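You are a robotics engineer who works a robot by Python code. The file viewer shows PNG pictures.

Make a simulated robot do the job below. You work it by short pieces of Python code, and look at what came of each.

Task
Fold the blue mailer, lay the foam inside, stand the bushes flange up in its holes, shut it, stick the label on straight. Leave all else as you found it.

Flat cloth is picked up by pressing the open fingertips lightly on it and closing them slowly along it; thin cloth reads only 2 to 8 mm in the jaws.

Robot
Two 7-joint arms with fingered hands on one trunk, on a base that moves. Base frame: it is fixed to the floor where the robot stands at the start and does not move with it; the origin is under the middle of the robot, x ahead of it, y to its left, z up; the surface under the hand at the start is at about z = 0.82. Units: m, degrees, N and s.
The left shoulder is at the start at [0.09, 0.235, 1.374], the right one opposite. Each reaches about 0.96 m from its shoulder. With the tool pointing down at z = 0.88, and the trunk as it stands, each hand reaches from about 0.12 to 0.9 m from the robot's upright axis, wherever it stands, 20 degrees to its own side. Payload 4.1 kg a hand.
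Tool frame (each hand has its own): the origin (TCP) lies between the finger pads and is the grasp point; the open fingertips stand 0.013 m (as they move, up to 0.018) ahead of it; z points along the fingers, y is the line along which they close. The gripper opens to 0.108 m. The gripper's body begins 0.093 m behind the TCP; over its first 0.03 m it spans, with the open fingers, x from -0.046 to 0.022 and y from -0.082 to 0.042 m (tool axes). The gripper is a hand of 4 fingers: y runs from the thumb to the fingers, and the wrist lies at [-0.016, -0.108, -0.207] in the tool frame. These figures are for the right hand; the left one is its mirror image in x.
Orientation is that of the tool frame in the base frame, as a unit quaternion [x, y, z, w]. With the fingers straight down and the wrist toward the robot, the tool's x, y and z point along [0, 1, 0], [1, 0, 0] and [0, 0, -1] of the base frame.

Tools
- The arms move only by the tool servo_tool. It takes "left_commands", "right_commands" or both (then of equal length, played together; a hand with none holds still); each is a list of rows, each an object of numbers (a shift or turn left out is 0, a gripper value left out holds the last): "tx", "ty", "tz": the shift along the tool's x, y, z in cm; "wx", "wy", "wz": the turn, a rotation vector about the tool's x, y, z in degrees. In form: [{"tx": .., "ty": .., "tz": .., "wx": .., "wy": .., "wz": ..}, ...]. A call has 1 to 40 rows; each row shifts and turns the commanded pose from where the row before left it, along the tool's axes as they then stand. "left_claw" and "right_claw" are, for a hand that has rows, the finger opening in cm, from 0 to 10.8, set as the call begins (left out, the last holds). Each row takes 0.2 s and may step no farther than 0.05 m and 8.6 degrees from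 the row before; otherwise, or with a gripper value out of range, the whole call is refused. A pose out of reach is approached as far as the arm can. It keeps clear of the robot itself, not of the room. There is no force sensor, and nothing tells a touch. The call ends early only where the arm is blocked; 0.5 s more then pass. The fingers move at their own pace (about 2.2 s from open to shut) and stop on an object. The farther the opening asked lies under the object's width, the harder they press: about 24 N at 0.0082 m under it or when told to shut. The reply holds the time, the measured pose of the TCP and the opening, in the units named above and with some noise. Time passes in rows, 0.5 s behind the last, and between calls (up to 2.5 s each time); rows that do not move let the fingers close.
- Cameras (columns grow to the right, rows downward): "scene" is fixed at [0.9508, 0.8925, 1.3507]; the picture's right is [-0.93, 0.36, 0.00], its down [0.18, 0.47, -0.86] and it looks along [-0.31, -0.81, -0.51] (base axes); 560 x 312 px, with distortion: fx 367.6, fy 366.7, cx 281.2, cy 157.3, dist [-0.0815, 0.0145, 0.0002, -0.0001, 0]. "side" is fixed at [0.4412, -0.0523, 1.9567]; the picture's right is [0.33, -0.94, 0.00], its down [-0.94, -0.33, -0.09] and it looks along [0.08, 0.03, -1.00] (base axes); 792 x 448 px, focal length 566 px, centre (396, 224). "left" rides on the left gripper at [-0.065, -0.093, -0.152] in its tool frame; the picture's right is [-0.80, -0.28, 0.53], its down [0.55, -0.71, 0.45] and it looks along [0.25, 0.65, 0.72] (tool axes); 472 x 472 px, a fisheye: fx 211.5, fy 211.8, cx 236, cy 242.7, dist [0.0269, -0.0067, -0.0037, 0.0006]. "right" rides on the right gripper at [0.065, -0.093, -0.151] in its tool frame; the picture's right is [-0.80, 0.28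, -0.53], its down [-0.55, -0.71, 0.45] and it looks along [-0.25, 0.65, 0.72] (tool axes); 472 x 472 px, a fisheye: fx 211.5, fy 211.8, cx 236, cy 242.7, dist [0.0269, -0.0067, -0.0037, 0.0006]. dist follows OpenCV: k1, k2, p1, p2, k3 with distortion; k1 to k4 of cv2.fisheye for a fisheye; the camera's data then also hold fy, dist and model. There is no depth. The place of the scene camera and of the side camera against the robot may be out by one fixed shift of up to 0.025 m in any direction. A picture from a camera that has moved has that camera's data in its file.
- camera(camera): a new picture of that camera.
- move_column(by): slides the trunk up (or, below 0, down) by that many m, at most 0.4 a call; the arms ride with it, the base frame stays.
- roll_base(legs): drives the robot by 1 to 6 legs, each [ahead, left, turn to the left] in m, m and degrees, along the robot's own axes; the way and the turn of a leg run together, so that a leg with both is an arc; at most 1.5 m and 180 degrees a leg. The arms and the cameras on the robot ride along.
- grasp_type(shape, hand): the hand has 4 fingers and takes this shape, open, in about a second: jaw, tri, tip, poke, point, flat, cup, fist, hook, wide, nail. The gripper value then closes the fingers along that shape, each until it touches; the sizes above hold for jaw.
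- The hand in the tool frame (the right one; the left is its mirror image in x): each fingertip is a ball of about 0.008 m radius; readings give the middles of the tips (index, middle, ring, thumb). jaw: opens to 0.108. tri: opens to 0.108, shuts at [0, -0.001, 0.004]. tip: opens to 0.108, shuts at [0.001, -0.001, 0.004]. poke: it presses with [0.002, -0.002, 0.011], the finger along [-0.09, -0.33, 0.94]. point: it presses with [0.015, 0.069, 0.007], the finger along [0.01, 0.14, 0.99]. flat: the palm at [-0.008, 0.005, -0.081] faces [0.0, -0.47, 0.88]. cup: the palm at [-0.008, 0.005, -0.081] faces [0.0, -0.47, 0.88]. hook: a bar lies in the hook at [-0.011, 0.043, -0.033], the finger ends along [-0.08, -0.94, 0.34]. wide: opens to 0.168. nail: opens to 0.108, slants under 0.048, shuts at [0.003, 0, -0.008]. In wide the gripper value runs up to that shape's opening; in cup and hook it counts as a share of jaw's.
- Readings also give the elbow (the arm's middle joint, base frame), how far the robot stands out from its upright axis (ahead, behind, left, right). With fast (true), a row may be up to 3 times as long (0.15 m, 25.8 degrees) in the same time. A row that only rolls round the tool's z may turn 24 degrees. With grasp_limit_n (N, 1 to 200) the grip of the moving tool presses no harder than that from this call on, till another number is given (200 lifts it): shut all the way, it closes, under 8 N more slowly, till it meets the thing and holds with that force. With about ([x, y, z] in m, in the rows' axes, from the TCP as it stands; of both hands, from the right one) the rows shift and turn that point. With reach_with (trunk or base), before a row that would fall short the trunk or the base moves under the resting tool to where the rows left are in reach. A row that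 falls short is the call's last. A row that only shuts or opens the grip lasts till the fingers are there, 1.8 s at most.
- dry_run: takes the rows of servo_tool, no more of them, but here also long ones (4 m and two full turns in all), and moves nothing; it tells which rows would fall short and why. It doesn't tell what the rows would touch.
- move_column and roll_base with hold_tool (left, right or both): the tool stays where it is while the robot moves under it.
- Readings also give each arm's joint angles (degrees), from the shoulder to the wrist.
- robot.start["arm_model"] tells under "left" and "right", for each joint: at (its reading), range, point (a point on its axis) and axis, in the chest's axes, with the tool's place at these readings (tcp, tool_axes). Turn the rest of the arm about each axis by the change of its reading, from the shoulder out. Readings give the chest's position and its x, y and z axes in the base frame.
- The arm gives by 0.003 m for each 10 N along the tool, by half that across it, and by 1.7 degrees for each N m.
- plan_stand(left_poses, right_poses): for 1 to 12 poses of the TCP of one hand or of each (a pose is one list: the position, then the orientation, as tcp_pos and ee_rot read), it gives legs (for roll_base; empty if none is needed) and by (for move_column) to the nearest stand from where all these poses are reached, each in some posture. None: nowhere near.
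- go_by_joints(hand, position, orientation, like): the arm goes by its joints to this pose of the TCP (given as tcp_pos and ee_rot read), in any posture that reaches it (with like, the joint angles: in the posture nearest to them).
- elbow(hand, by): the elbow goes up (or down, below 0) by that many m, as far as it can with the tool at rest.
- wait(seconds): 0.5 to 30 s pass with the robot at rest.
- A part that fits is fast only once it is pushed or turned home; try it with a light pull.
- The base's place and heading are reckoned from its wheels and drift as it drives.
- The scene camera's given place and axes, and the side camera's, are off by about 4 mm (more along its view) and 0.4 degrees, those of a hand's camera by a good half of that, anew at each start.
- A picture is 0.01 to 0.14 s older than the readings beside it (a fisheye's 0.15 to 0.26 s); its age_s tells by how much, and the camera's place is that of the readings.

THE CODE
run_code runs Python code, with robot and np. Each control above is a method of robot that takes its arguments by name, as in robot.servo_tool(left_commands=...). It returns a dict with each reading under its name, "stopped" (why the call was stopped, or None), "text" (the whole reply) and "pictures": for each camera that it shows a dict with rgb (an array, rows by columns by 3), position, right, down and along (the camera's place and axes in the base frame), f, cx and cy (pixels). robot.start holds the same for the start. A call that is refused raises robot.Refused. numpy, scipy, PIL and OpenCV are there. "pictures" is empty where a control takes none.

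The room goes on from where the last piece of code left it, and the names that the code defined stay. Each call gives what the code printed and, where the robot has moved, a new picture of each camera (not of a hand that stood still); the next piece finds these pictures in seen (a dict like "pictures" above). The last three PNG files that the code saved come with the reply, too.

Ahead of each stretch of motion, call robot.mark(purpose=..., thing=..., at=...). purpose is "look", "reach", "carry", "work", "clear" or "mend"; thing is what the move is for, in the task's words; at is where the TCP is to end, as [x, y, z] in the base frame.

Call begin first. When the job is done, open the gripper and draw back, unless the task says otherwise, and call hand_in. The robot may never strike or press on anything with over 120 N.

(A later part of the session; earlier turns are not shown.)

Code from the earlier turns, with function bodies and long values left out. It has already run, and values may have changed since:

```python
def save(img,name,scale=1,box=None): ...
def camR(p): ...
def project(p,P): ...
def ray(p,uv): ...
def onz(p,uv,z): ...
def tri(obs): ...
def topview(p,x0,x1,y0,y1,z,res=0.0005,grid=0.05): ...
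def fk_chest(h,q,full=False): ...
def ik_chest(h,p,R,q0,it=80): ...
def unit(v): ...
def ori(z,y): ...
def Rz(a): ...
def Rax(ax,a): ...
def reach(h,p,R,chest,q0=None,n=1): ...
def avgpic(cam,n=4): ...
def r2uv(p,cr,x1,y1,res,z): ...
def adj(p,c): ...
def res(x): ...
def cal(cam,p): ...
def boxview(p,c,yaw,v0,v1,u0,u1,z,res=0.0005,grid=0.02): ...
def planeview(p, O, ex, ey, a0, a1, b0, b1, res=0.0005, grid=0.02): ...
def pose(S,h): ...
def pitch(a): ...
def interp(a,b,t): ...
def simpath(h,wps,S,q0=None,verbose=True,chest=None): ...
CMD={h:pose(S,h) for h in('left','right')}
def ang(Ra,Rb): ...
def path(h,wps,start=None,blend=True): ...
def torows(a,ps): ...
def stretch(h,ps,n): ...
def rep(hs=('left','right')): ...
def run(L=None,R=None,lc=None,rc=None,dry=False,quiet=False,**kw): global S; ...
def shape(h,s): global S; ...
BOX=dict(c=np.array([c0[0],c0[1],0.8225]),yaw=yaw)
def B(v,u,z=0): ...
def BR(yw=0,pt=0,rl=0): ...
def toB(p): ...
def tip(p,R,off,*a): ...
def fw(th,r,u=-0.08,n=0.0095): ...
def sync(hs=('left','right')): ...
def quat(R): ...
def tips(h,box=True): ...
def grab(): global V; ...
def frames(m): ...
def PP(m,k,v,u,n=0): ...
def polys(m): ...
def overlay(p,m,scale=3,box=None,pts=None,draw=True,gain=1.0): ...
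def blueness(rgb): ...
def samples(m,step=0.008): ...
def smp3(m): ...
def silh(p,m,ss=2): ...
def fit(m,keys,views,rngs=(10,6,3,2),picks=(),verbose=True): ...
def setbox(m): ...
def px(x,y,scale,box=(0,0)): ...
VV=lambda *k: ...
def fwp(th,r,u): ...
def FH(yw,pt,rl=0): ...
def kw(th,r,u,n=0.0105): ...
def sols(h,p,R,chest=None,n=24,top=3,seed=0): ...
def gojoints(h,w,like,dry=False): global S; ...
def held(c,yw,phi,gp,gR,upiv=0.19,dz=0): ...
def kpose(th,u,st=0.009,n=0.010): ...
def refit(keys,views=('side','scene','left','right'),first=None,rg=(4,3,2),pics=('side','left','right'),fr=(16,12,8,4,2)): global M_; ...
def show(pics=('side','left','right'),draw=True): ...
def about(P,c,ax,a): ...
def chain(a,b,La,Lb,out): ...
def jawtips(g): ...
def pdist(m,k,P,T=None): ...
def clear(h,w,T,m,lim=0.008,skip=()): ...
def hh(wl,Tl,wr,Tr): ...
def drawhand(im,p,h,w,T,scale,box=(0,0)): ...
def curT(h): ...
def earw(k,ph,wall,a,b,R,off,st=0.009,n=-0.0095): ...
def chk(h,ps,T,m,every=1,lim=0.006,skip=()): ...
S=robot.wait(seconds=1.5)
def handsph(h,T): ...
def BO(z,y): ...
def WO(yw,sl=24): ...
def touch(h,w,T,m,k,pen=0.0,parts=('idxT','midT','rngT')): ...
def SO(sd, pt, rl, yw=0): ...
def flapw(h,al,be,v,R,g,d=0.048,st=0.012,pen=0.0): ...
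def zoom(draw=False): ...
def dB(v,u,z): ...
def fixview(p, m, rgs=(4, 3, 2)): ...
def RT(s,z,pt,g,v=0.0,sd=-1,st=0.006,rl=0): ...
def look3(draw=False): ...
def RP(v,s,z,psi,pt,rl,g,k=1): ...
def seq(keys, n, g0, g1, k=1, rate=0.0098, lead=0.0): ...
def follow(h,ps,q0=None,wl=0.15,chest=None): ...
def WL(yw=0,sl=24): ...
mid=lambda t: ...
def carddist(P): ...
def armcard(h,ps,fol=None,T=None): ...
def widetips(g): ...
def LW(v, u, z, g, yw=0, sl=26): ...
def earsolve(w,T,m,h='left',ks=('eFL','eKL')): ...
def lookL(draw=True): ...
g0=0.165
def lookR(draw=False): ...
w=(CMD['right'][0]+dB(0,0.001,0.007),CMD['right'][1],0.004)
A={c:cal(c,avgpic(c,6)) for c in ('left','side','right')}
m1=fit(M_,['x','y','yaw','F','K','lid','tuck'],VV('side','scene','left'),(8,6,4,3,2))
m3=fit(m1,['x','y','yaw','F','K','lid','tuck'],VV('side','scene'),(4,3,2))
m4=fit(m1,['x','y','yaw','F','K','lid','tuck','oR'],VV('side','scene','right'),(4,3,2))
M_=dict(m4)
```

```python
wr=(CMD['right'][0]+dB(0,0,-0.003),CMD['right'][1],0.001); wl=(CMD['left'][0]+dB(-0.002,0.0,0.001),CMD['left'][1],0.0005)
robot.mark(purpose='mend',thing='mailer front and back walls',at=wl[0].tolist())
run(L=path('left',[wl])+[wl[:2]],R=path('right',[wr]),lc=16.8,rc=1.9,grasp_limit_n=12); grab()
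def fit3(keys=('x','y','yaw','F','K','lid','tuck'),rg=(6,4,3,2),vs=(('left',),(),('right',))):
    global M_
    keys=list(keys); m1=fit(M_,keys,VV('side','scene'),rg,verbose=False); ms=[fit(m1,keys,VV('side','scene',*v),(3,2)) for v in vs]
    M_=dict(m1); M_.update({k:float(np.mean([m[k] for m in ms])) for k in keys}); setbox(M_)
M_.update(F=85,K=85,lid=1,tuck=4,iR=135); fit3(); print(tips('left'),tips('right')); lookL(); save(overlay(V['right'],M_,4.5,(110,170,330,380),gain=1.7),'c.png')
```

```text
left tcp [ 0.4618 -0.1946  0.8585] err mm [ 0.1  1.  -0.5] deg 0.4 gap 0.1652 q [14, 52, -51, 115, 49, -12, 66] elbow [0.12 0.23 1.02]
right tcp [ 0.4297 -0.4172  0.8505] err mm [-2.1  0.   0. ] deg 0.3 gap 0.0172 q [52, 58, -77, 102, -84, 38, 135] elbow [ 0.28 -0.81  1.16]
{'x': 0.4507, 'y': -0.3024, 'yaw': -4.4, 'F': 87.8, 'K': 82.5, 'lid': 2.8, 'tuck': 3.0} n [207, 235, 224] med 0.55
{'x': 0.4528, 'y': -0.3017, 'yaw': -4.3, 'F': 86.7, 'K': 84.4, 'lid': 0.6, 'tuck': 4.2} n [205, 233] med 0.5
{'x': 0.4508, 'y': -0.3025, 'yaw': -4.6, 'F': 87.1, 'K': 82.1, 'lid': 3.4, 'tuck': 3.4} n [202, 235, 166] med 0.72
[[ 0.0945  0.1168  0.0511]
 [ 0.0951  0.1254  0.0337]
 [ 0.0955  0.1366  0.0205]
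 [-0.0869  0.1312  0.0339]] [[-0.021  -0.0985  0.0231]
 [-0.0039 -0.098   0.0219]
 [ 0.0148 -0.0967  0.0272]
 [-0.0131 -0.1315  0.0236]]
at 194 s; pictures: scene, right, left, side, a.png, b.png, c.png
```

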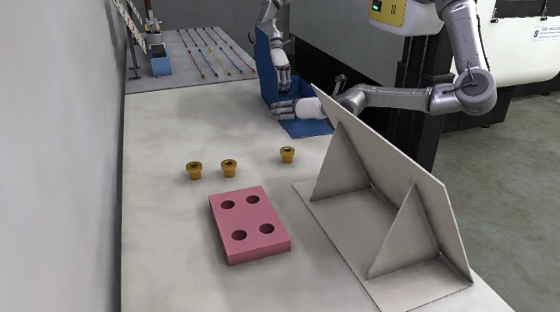

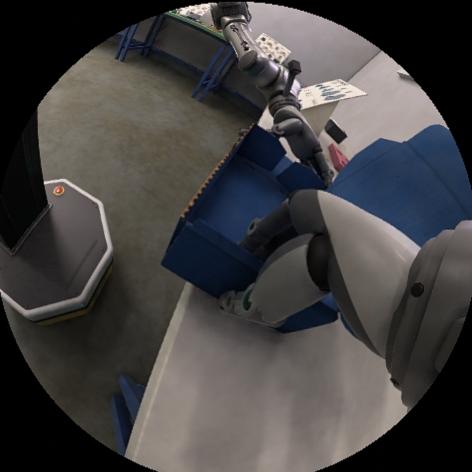

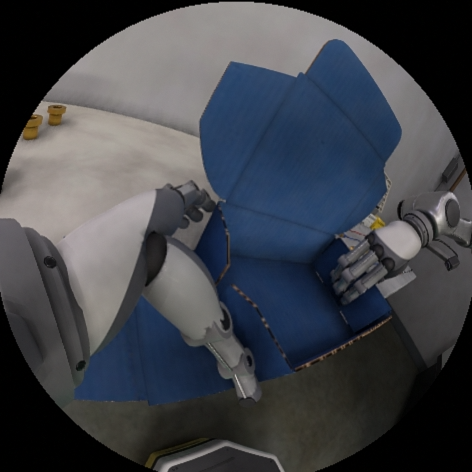

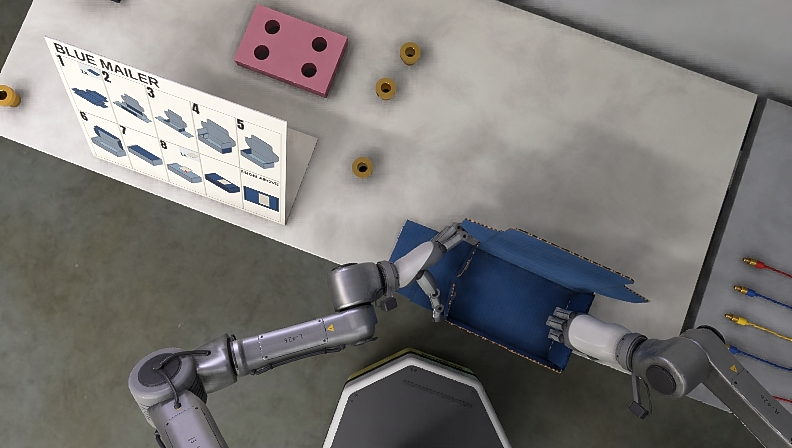

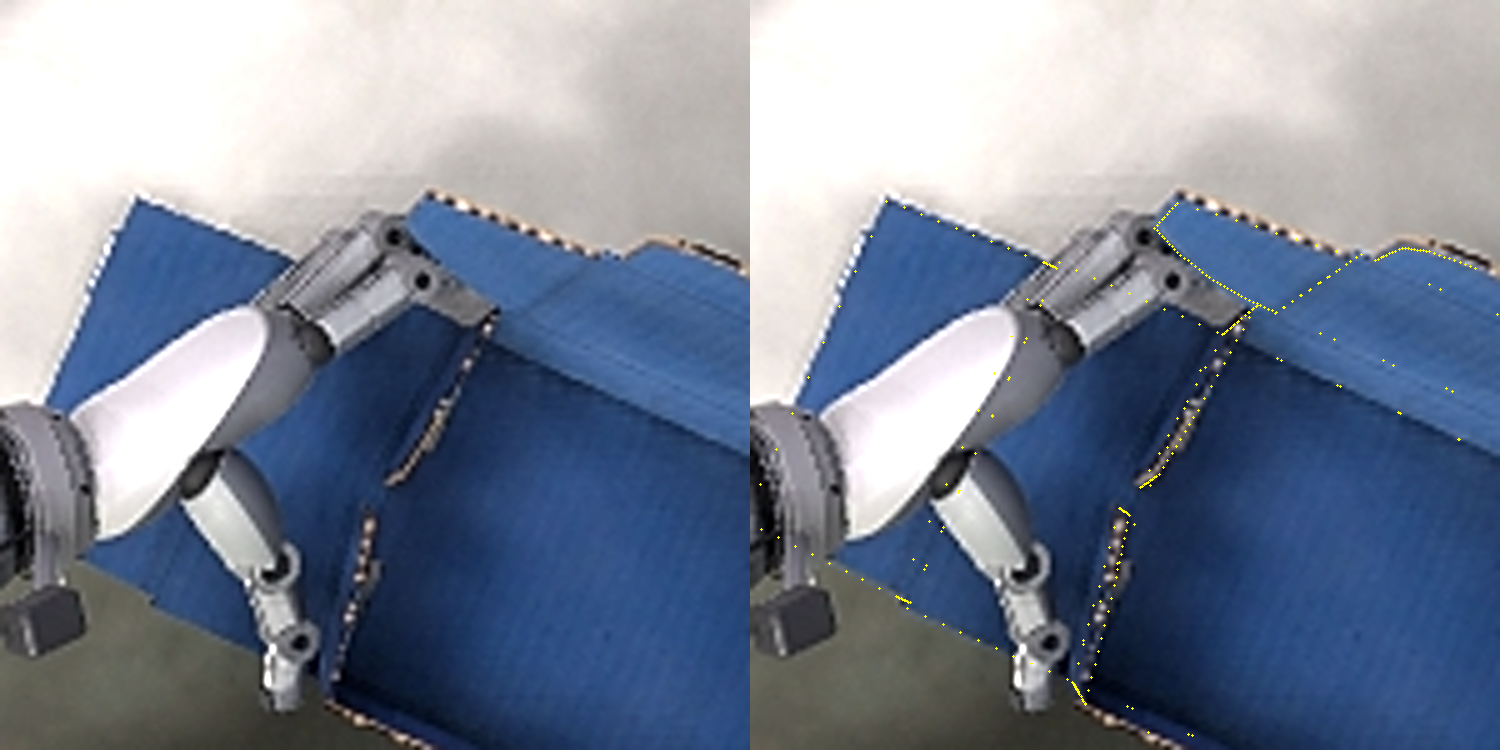

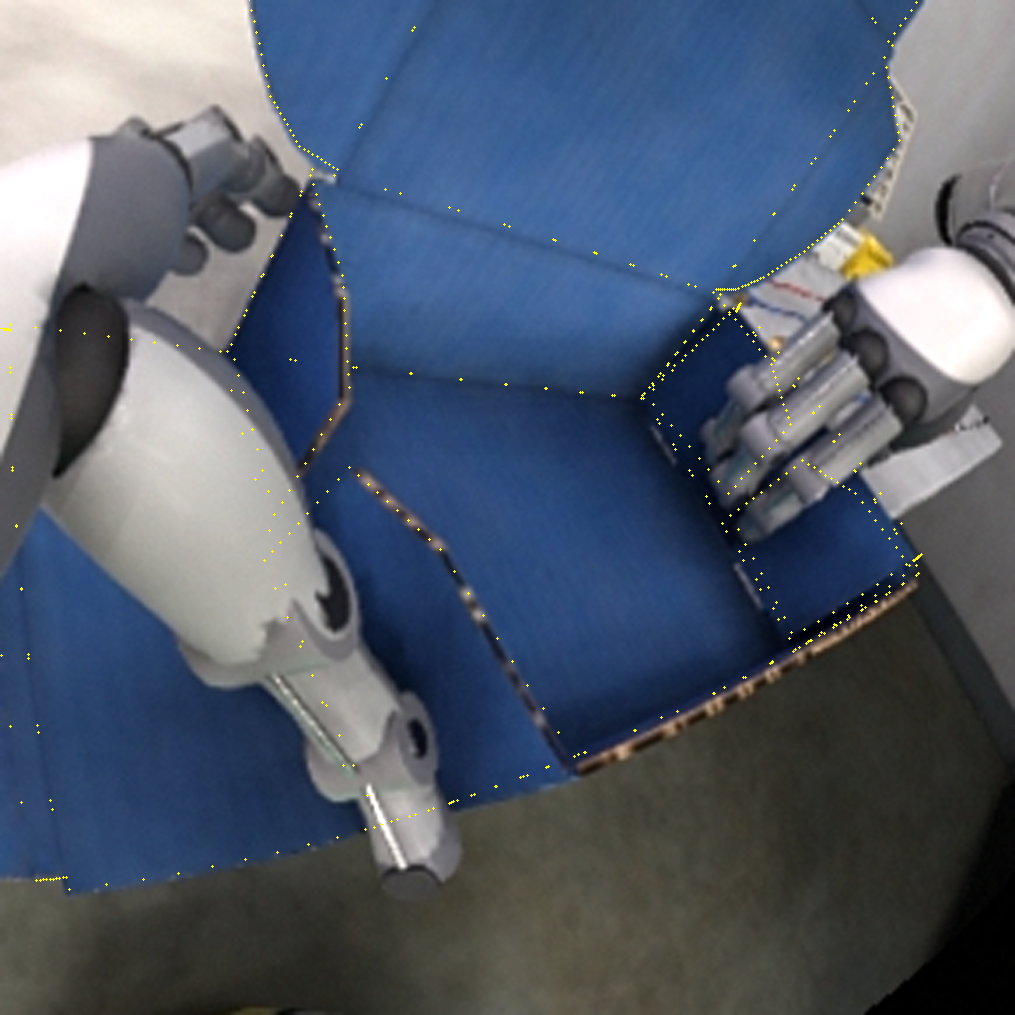

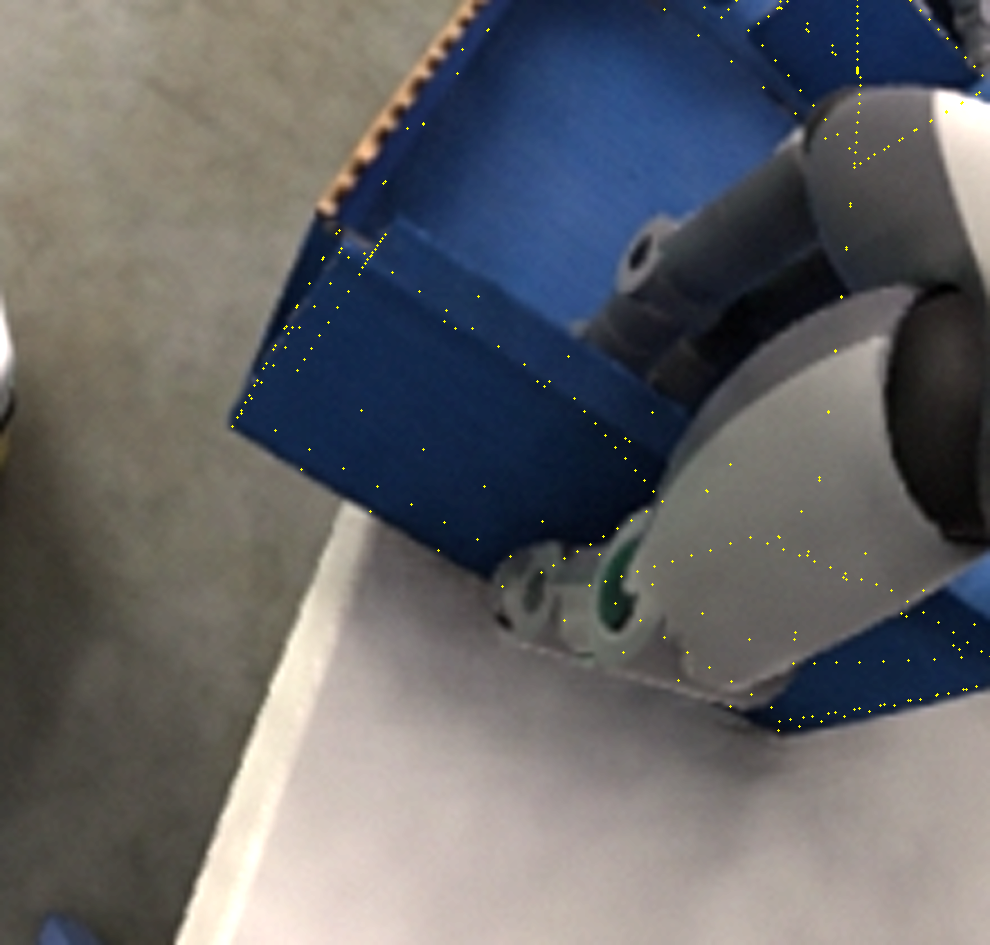

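```python
T=widetips(g0)
pl=path('left',[LW(0.001,0.1175,0.033,g0,1)+(0.004,2)])
print(np.round([toB(pl[-1][0]+pl[-1][1]@(T[i]*[-1,1,1])) for i in (0,1,2,3)],3).tolist(),clear('left',pl[-1],T,M_,0.004))
run(L=pl)
run(L=[CMD['left']]*7,lc=15.2,grasp_limit_n=9); print(tips('left')); grab(); M_.update(F=89,K=88); fit3(vs=(('left',),())); print(tips('right')); lookL(); save(overlay(V['right'],M_,4.5,(110,170,330,380),gain=1.7,draw=False),'c.png')
```

```text
[[0.091, 0.113, 0.05], [0.091, 0.12, 0.034], [0.088, 0.13, 0.018], [-0.089, 0.115, 0.032]] ['F:thbT -5', 'K:idxT -5', 'eFL:thbT -5', 'eKL:idxT -5']
left tcp [ 0.4602 -0.2016  0.8583] err mm [0.5 2.1 0.3] deg 0.3 gap 0.1672 q [8, 46, -45, 117, 42, -17, 69] elbow [0.1  0.2  0.99]
left tcp [ 0.4604 -0.2016  0.8581] err mm [0.7 2.1 0.1] deg 0.5 gap 0.1542 q [8, 47, -45, 117, 42, -17, 69] elbow [0.1  0.2  0.99]
[[ 0.084   0.1089  0.046 ]
 [ 0.0852  0.1158  0.0303]
 [ 0.0795  0.1234  0.0148]
 [-0.0853  0.1162  0.0313]]
{'x': 0.451, 'y': -0.3087, 'yaw': -4.2, 'F': 93.5, 'K': 88.6, 'lid': 1.8, 'tuck': 6.1} n [307, 247, 183] med 0.63
{'x': 0.4531, 'y': -0.308, 'yaw': -4.1, 'F': 91.8, 'K': 90.2, 'lid': 0.2, 'tuck': 6.3} n [311, 245] med 0.26
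[[-0.0226 -0.0928  0.0233]
 [-0.0055 -0.0923  0.0221]
 [ 0.0133 -0.0892  0.0273]
 [-0.0143 -0.1305  0.0235]]
at 197 s; pictures: scene, left, side, a.png, b.png, c.png
```

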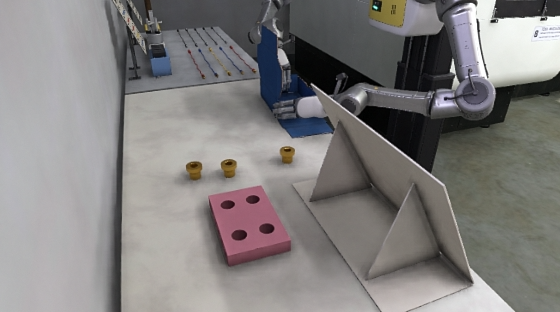

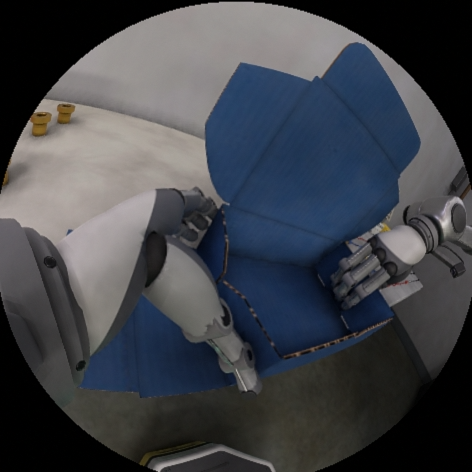

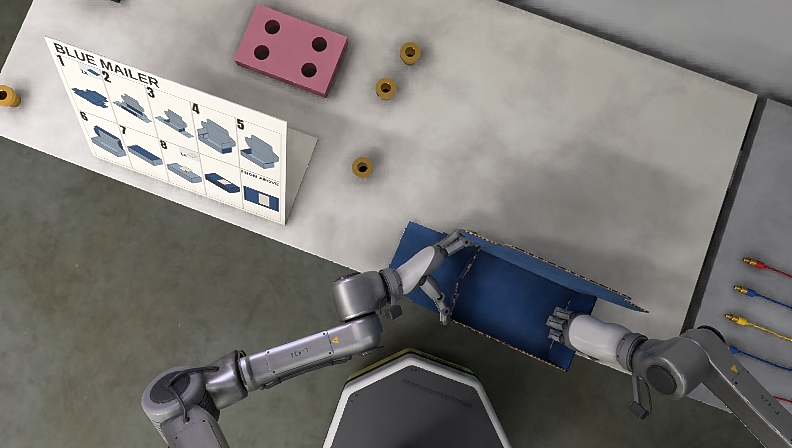

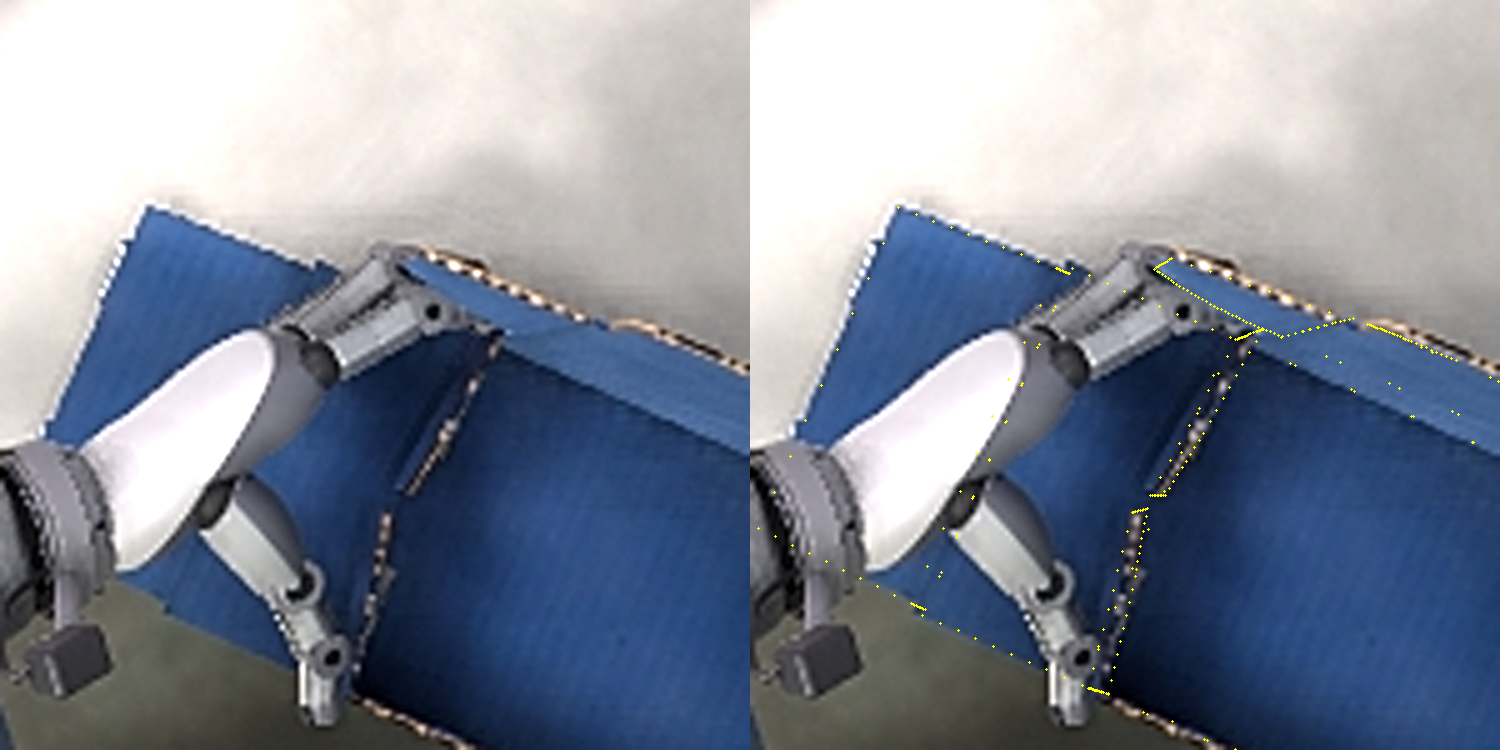

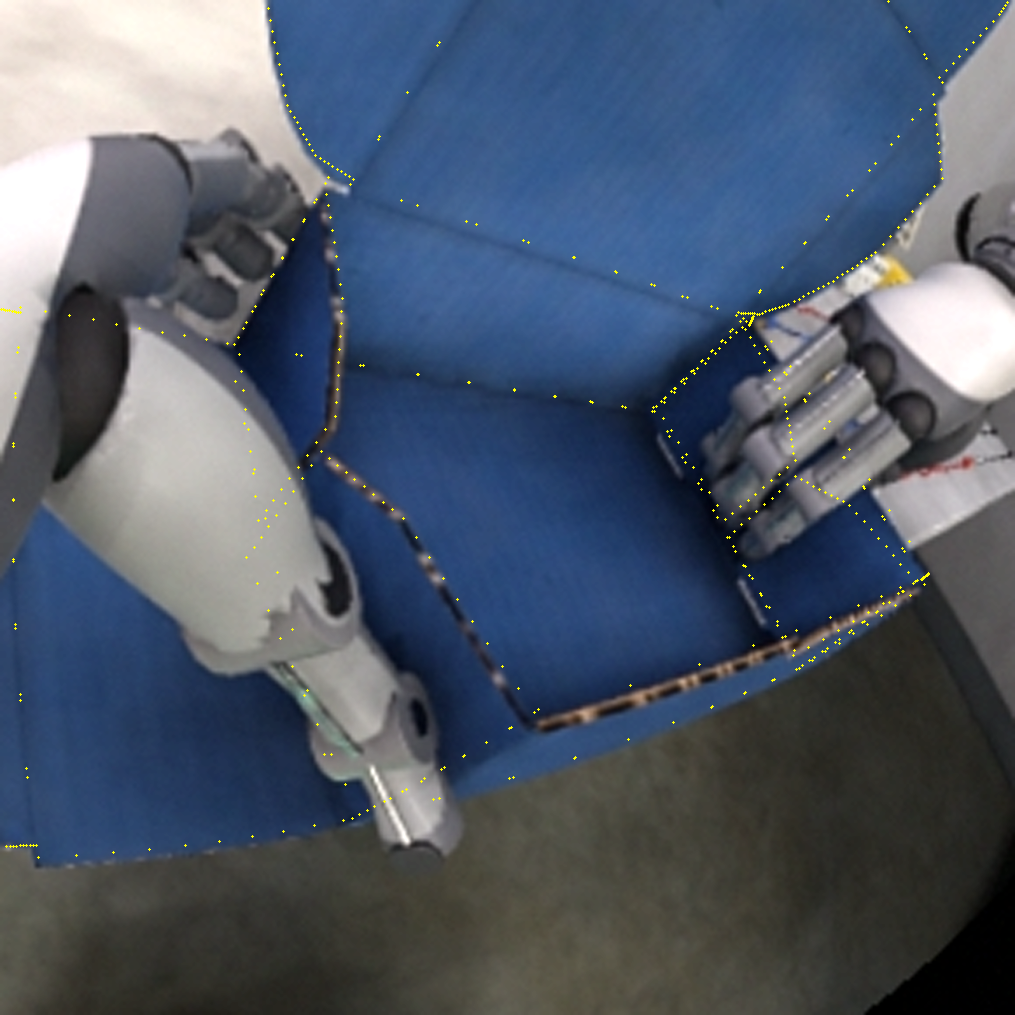

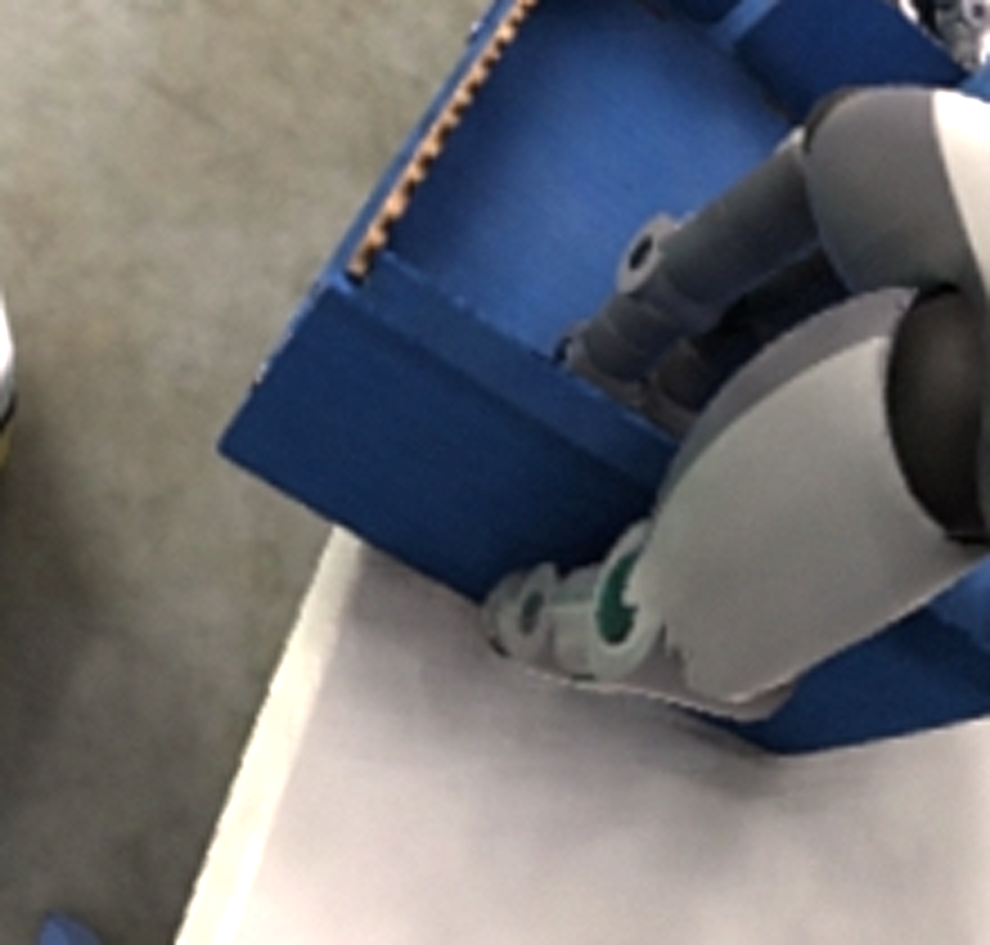

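```python
wr=(CMD['right'][0]+dB(0,-0.006,0.0),CMD['right'][1],0.001)
robot.mark(purpose='work',thing='mailer right inner wall',at=wr[0].tolist())
run(R=path('right',[wr])+[wr[:2]]*3,rc=0.0,grasp_limit_n=14); print(S['right_fingertips']); grab(); M_.update(oR=90,tR=40,iR=140); fit3(vs=(('left',),())); print(tips('right'),tips('left')); lookR()
TR=curT('right'); wR=pose(S,'right')
Tc=jawtips(0.03)
for yw,pt,rl in [(-20,25,0),(-20,20,-15),(-30,20,-10),(-45,20,0),(-60,15,10),(-10,15,-20)]:
    R=BR(yw,pt,rl); off=((Tc[0]+Tc[1])/2)*[-1,1,1]; w=tip(B(-0.055,-0.116,0.082),R,off)
    print(yw,pt,rl,hh(w,Tc,wR,TR),clear('left',w,Tc,M_,0.006),np.round([toB(w[0]+w[1]@(t*[-1,1,1])) for t in Tc],3).tolist(),sols('left',w[0],w[1],top=1))
```

```text
right tcp [ 0.4286 -0.4235  0.8488] err mm [-2.8 -0.3 -1.7] deg 0.3 gap 0.0135 q [52, 59, -77, 102, -83, 38, 134] elbow [ 0.28 -0.81  1.16]
[[0.0078, 0.0126, 0.0027], [-0.0099, 0.014, 0.0032], [-0.0267, 0.0136, 0.0002], [0.001, -0.0095, 0.0021]]
{'x': 0.4499, 'y': -0.3075, 'yaw': -4.0, 'F': 95.3, 'K': 88.3, 'lid': 2.3, 'tuck': 6.4} n [281, 247, 188] med 0.62
{'x': 0.4532, 'y': -0.3071, 'yaw': -3.7, 'F': 92.2, 'K': 91.1, 'lid': -0.6, 'tuck': 6.4} n [308, 245] med 0.27
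[[-0.0226 -0.1047  0.0225]
 [-0.0048 -0.1037  0.0221]
 [ 0.012  -0.1045  0.0251]
 [-0.0163 -0.1269  0.0232]] [[ 0.0835  0.111   0.0474]
 [ 0.0851  0.1195  0.0306]
 [ 0.0786  0.126   0.0144]
 [-0.0845  0.123   0.0318]]
-20 25 0 rngT-palm -7 ['oR:idxT 5', 'tR:idxT 3', 'iR:idxT 3'] [[-0.058, -0.125, 0.082], [-0.052, -0.107, 0.082], [-0.047, -0.09, 0.086], [-0.095, -0.103, 0.064]] ([(25.849188761539548, [5, 3, -67, 118, -37, -71, 44], [0.06, -0.06, 0.88])], 19)
-20 20 -15 mid-palm -15 ['tR:midT 1', 'iR:midT 1'] [[-0.059, -0.124, 0.084], [-0.051, -0.108, 0.08], [-0.044, -0.091, 0.079], [-0.096, -0.102, 0.068]] ([(20.50604525172038, [0, 1, -57, 123, -18, -67, 34], [0.03, -0.08, 0.88])], 12)
-30 20 -10 rngT-palm -20 ['oR:idxT 6', 'tR:midT 1', 'iR:midT 1'] [[-0.06, -0.124, 0.083], [-0.05, -0.108, 0.081], [-0.041, -0.092, 0.081], [-0.093, -0.095, 0.068]] ([(18.866898523849656, [83, 23, -125, 125, -14, -72, 134], [0.42, -0.03, 1.22])], 12)
-45 20 0 rngT-palm -18 ['F:thbT 5', 'oR:idxT 4', 'tR:idxT 1', 'iR:idxT 1'] [[-0.062, -0.123, 0.082], [-0.048, -0.109, 0.082], [-0.036, -0.096, 0.086], [-0.086, -0.086, 0.068]] ([(18.75529663292366, [65, 30, -108, 125, -13, -63, 96], [0.38, 0.05, 1.13])], 12)
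-60 15 10 rng-palm -18 ['F:thbT -2', 'eFR:idxT 6', 'oR:idxT 2', 'tR:idxT -1', 'iR:idxT -1'] [[-0.063, -0.121, 0.08], [-0.047, -0.111, 0.084], [-0.033, -0.101, 0.09], [-0.078, -0.078, 0.072]] ([(18.762137378122418, [75, 30, -113, 125, -8, -57, 89], [0.41, 0.03, 1.19])], 20)
-10 15 -20 mid-palm -17 ['tR:midT 1', 'iR:midT 1'] [[-0.058, -0.125, 0.085], [-0.052, -0.107, 0.079], [-0.049, -0.089, 0.077], [-0.099, -0.109, 0.072]] ([(21.031497164867886, [9, 6, -64, 123, -20, -75, 58], [0.09, -0.04, 0.89])], 17)
at 200 s; pictures: scene, right, side, a.png, b.png, c.png
```

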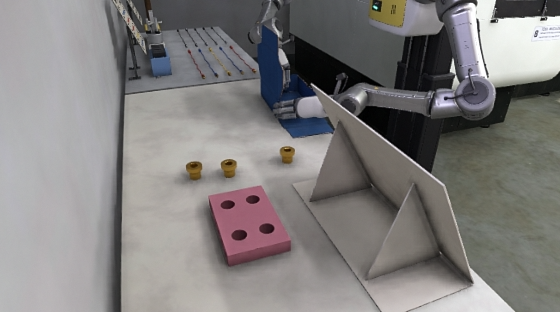

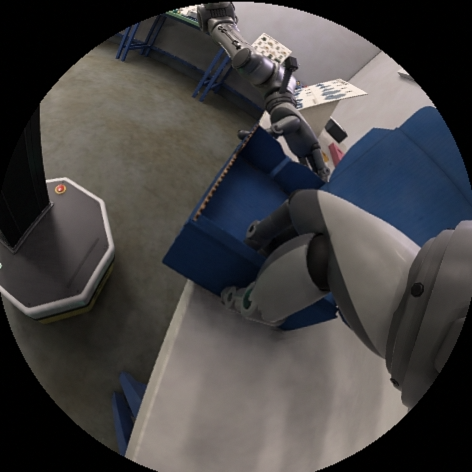

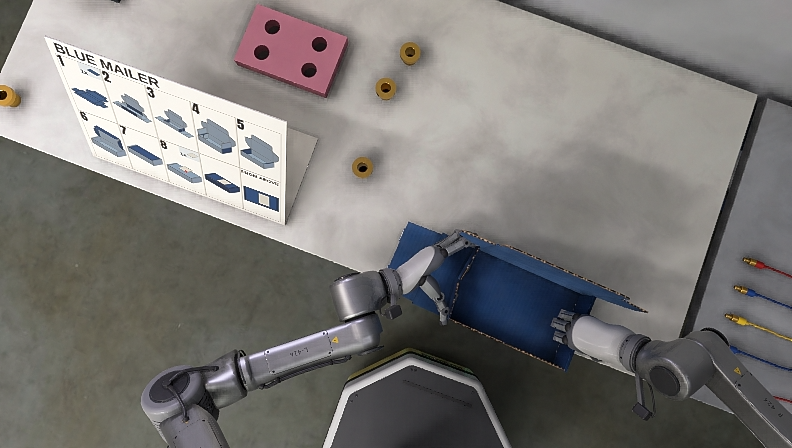

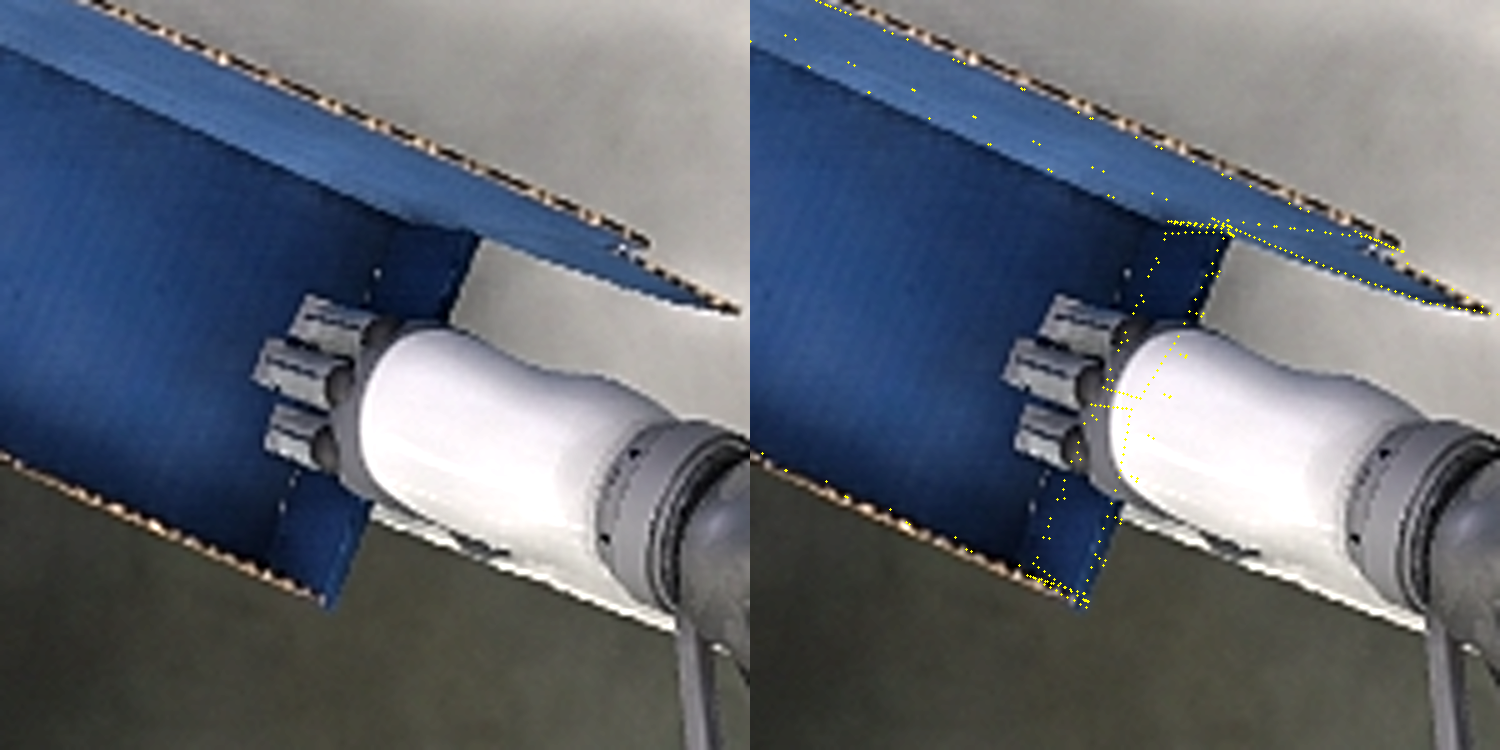

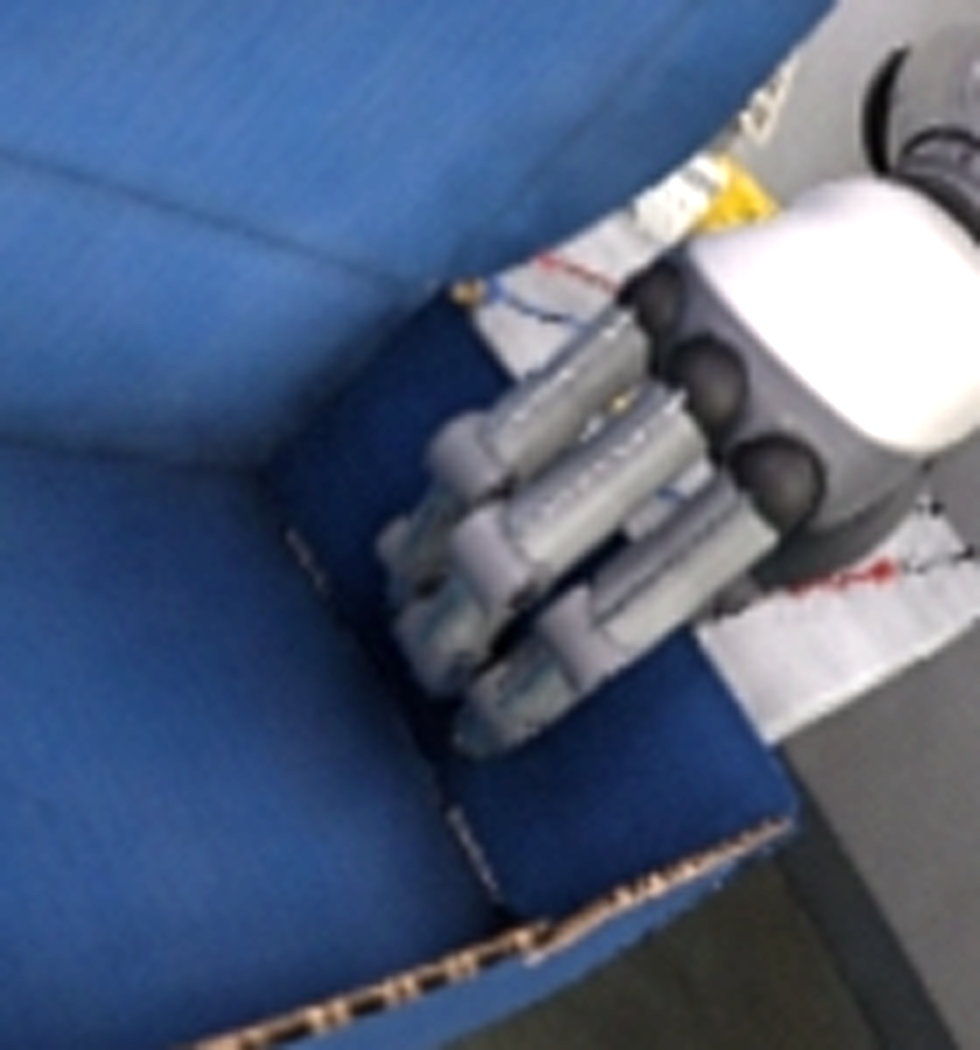

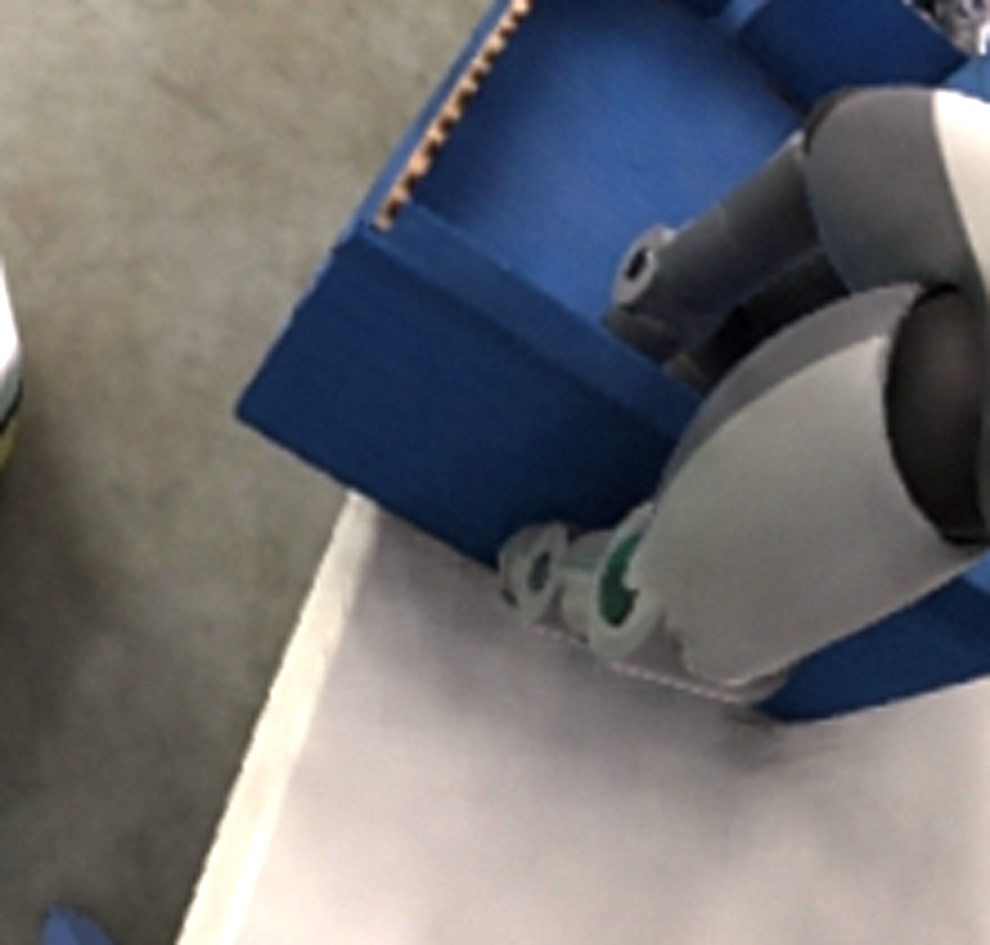

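```python
print({k:S[k] for k in S if 'stands' in k or 'chest' in k or 'base' in k})
g=0.100; Tc=jawtips(g); TLm=Tc*[-1,1,1]
def VP(psi,up,tilt,v=-0.056,g=0.1):
    # jaw about vertical; up=+1 fingers on top, -1 thumb on top; tilt: fingers' direction below level
    z=np.array([np.cos(np.radians(psi))*np.cos(np.radians(tilt)),np.sin(np.radians(psi))*np.cos(np.radians(tilt)),-np.sin(np.radians(tilt))])
    y=np.array([0,0,1.])*up; y=unit(y-z*(y@z)); R=Rz(BOX['yaw'])@np.array([np.cross(y,z),y,z]).T
    T=jawtips(g)*[-1,1,1]; top=T[1] if up>0 else T[3]; bot=T[3] if up>0 else T[1]
    p=B(v,-0.117,0)-R@top; p[2]=0.8235+0.037-(R@((top+bot)/2))[2]
    return p,R
for psi in (0,-20,-40):
  for up,tilt in ((1,12),(1,0),(-1,0),(-1,-10),(-1,10)):
    w=VP(psi,up,tilt); s=sols('left',w[0],w[1],top=1,n=16)
    print(psi,up,tilt,hh(w,Tc,wR,TR),clear('left',w,Tc,M_,0.004),np.round([toB(w[0]+w[1]@t) for t in TLm[[1,3]]],3).tolist(),'wrist',np.round(w[0]+w[1]@[0.016,-0.108,-0.207],2),[(round(a),b,c) for a,b,c in s[0]],s[1])
```

```text
{'stands out': [0.61, 0.289, 0.583, 0.588], 'chest position': [-0.0461, -0.2942, 1.263], 'chest axes': [[1.0, -0.0031, -0.0032], [0.0031, 1.0, 0.0], [0.0032, 0.0, 1.0]]}
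0 1 12 rngT-idx 18 [] [[-0.056, -0.117, 0.093], [-0.082, -0.121, -0.019]] wrist [ 0.15 -0.4   0.8 ] [(24, [17, 1, -85, 68, -100, -90, 114], [0.13, -0.08, 0.9])] 10
0 1 0 rngT-idx 18 [] [[-0.056, -0.117, 0.095], [-0.057, -0.121, -0.021]] wrist [ 0.18 -0.4   0.75] [(20, [14, -3, -74, 55, -118, -91, 126], [0.12, -0.11, 0.89])] 9
0 -1 0 thbT-palm 21 [] [[-0.054, -0.121, -0.021], [-0.056, -0.117, 0.095]] wrist [ 0.18 -0.42  0.97] [(22, [14, -1, -81, 97, -39, -91, -101], [0.12, -0.1, 0.89])] 11
0 -1 -10 thbT-palm 21 ['tR:thbT 1', 'iR:thbT 1', 'table:midT -30'] [[-0.034, -0.121, -0.02], [-0.056, -0.117, 0.094]] wrist [ 0.17 -0.42  0.93] [(20, [6, -3, -75, 89, -56, -77, -101], [0.07, -0.1, 0.88])] 10
0 -1 10 thbT-palm 21 [] [[-0.075, -0.121, -0.02], [-0.056, -0.117, 0.094]] wrist [ 0.19 -0.42  1.  ] [(17, [8, -6, -74, 101, -35, -93, -114], [0.08, -0.12, 0.89])] 11
-20 1 12 rngT-idx 12 [] [[-0.056, -0.117, 0.093], [-0.081, -0.112, -0.019]] wrist [ 0.17 -0.32  0.8 ] [(35, [11, 12, -73, 79, -117, -64, 129], [0.11, -0.0, 0.89])] 11
-20 1 0 rngT-idx 12 [] [[-0.056, -0.117, 0.095], [-0.059, -0.12, -0.021]] wrist [ 0.2  -0.33  0.75] [(28, [10, 7, -65, 67, -136, -71, 144], [0.1, -0.04, 0.89])] 8
-20 -1 0 thbT-palm 21 ['table:idxT -26'] [[-0.056, -0.121, -0.021], [-0.056, -0.117, 0.095]] wrist [ 0.19 -0.34  0.97] [(32, [28, 13, -92, 109, -25, -83, -99], [0.21, -0.01, 0.93])] 11
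-20 -1 -10 thbT-palm 21 ['tR:thbT 3', 'iR:thbT 3', 'table:midT -30'] [[-0.037, -0.128, -0.02], [-0.056, -0.117, 0.094]] wrist [ 0.19 -0.34  0.93] [(36, [29, 13, -95, 102, -37, -77, -91], [0.21, -0.01, 0.93])] 11
-20 -1 10 thbT-palm 21 [] [[-0.075, -0.115, -0.02], [-0.056, -0.117, 0.094]] wrist [ 0.2  -0.35  1.  ] [(29, [15, 7, -78, 113, -22, -86, -122], [0.13, -0.04, 0.89])] 11
-40 1 12 rngT-idx 8 [] [[-0.056, -0.117, 0.093], [-0.078, -0.104, -0.019]] wrist [ 0.22 -0.25  0.8 ] [(39, [38, 23, -105, 105, 87, 76, -63], [0.26, 0.04, 0.98])] 11
-40 1 0 rngT-idx 8 ['base:thbT 3', 'F:thbT 3'] [[-0.056, -0.117, 0.095], [-0.06, -0.119, -0.021]] wrist [ 0.24 -0.27  0.75] [(29, [37, 17, -107, 91, 77, 86, -54], [0.26, 0.0, 0.96])] 10
-40 -1 0 thbT-palm 21 ['table:idxT -26'] [[-0.058, -0.121, -0.021], [-0.056, -0.117, 0.095]] wrist [ 0.23 -0.28  0.97] [(29, [20, 20, -80, 115, -18, -61, -126], [0.16, 0.04, 0.92])] 11
-40 -1 -10 thbT-palm 21 ['base:idx 4', 'F:thbT 2', 'table:idxT -32'] [[-0.042, -0.134, -0.02], [-0.056, -0.117, 0.094]] wrist [ 0.23 -0.28  0.93] [(37, [31, 24, -93, 107, -35, -54, -98], [0.23, 0.05, 0.95])] 14
-40 -1 10 thbT-palm 21 [] [[-0.073, -0.108, -0.02], [-0.056, -0.117, 0.094]] wrist [ 0.24 -0.29  1.  ] [(24, [12, 13, -70, 120, -8, -74, -146], [0.11, 0.0, 0.89])] 10
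at 200 s; pictures: none, as the robot has not moved
```

```python
print('edge',[np.round(onz(V['side'],uv,0.821),3) for uv in [(300,250),(200,212),(590,366),(660,393)]], np.round(onz(V['right'],(110+352/4.5,170+500/4.5),0.821),3),np.round(onz(V['right'],(110+200/4.5,170+880/4.5),0.821),3))
def moved(m,dy,piv,dx=(0,0)):
    c=np.array([m['x'],m['y'],0]); P=c+Rz(m['yaw'])@np.array([piv[0],piv[1],0]); Q=Rz(dy); d=np.array([dx[0],dx[1],0])
    f=lambda w:(P+Q@(w[0]-P)+d,Q@w[1]); c2=P+Q@(c-P)+d; m2=dict(m); m2.update(x=c2[0],y=c2[1],yaw=m['yaw']+dy); return m2,f
m2,f=moved(M_,11,(0,0.11)); print({k:round(m2[k],3) for k in('x','y','yaw')})
pr=[moved(M_,11*t,(0,0.11))[1](CMD['right']) for t in np.linspace(0,1,9)[1:]]
run(R=pr,dry=True); print(follow('right',pr)[-1])
setbox(m2); Tc=jawtips(0.002); wR2=f(wR)
for yw,pt,rl in [(-45,40,0),(-60,40,0),(-60,30,10),(-70,35,15),(-50,30,0),(-60,45,10),(-75,45,15)]:
    R=BR(yw,pt,rl); w=tip(B(-0.060,-0.117,0.084),R,Tc[3]*[-1,1,1]); s=sols('left',w[0],w[1],top=1,n=12)
    print(yw,pt,rl,hh(w,Tc,wR2,TR),clear('left',w,Tc,m2,0.008),np.round([toB(w[0]+w[1]@(t*[-1,1,1])) for t in Tc],3).tolist(),np.round(w[0],3),[(round(a),b,c) for a,b,c in s[0]])
setbox(M_)
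```

```text
edge [array([0.412, 0.14 , 0.821]), array([0.417, 0.36 , 0.821]), array([ 0.388, -0.487,  0.821]), array([ 0.384, -0.635,  0.821])] [ 0.396 -0.427  0.821] [ 0.393 -0.51   0.821]
{'x': np.float64(0.473), 'y': np.float64(-0.307), 'yaw': 7.152}
every row is in reach
right fingertips at the last pose, as now bent (base frame): [[0.464, -0.412, 0.848], [0.481, -0.409, 0.848], [0.498, -0.407, 0.851], [0.473, -0.434, 0.849]]
([53, 53, -74, 88, -71, 49, 111], 2, 0.0)
-45 40 0 rngT-palm -18 ['oR:thbT 6', 'tR:thbT 1', 'iR:thbT 1'] [[-0.056, -0.133, 0.094], [-0.042, -0.119, 0.094], [-0.031, -0.105, 0.097], [-0.06, -0.117, 0.084]] [ 0.432 -0.433  0.915] [(33, [21, 17, -70, 111, -37, -48, 63], [0.17, 0.02, 0.92])]
-60 40 0 rngT-palm -19 ['oR:thbT 6', 'tR:thbT 1', 'iR:thbT 1'] [[-0.06, -0.133, 0.094], [-0.043, -0.124, 0.094], [-0.029, -0.113, 0.097], [-0.06, -0.117, 0.084]] [ 0.432 -0.434  0.915] [(34, [42, 30, -85, 110, -38, -38, 88], [0.29, 0.08, 1.02])]
-60 30 10 rngT-palm -18 ['oR:thbT 6', 'tR:thbT 1', 'iR:thbT 1'] [[-0.058, -0.135, 0.09], [-0.043, -0.124, 0.093], [-0.03, -0.113, 0.099], [-0.06, -0.117, 0.084]] [ 0.432 -0.435  0.914] [(29, [60, 27, -101, 115, -23, -62, 89], [0.37, 0.03, 1.1])]
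-70 35 15 rngT-palm -14 ['oR:thbT 6', 'tR:thbT 1', 'iR:thbT 1'] [[-0.061, -0.135, 0.091], [-0.045, -0.126, 0.095], [-0.031, -0.116, 0.102], [-0.06, -0.117, 0.084]] [ 0.431 -0.435  0.915] [(32, [52, 29, -95, 112, -33, -49, 82], [0.34, 0.06, 1.06])]
-50 30 0 rngT-palm -22 ['oR:thbT 6', 'tR:thbT 1', 'iR:thbT 1'] [[-0.056, -0.134, 0.091], [-0.041, -0.122, 0.092], [-0.029, -0.109, 0.095], [-0.06, -0.117, 0.084]] [ 0.433 -0.434  0.914] [(29, [58, 27, -99, 115, -22, -62, 95], [0.36, 0.04, 1.08])]
-60 45 10 rngT-palm -13 ['oR:thbT 6', 'tR:thbT 1', 'iR:thbT 1'] [[-0.06, -0.133, 0.094], [-0.044, -0.122, 0.097], [-0.032, -0.109, 0.102], [-0.06, -0.117, 0.084]] [ 0.431 -0.433  0.916] [(36, [39, 27, -87, 108, -49, -48, 88], [0.28, 0.07, 0.99])]
-75 45 15 rngT-palm -11 ['oR:thbT 6', 'tR:thbT 1', 'iR:thbT 1'] [[-0.063, -0.133, 0.094], [-0.046, -0.125, 0.097], [-0.032, -0.115, 0.103], [-0.06, -0.117, 0.084]] [ 0.43  -0.434  0.916] [(38, [34, 29, -78, 106, -50, -27, 80], [0.25, 0.08, 0.98])]
at 200 s; pictures: scene, side
```

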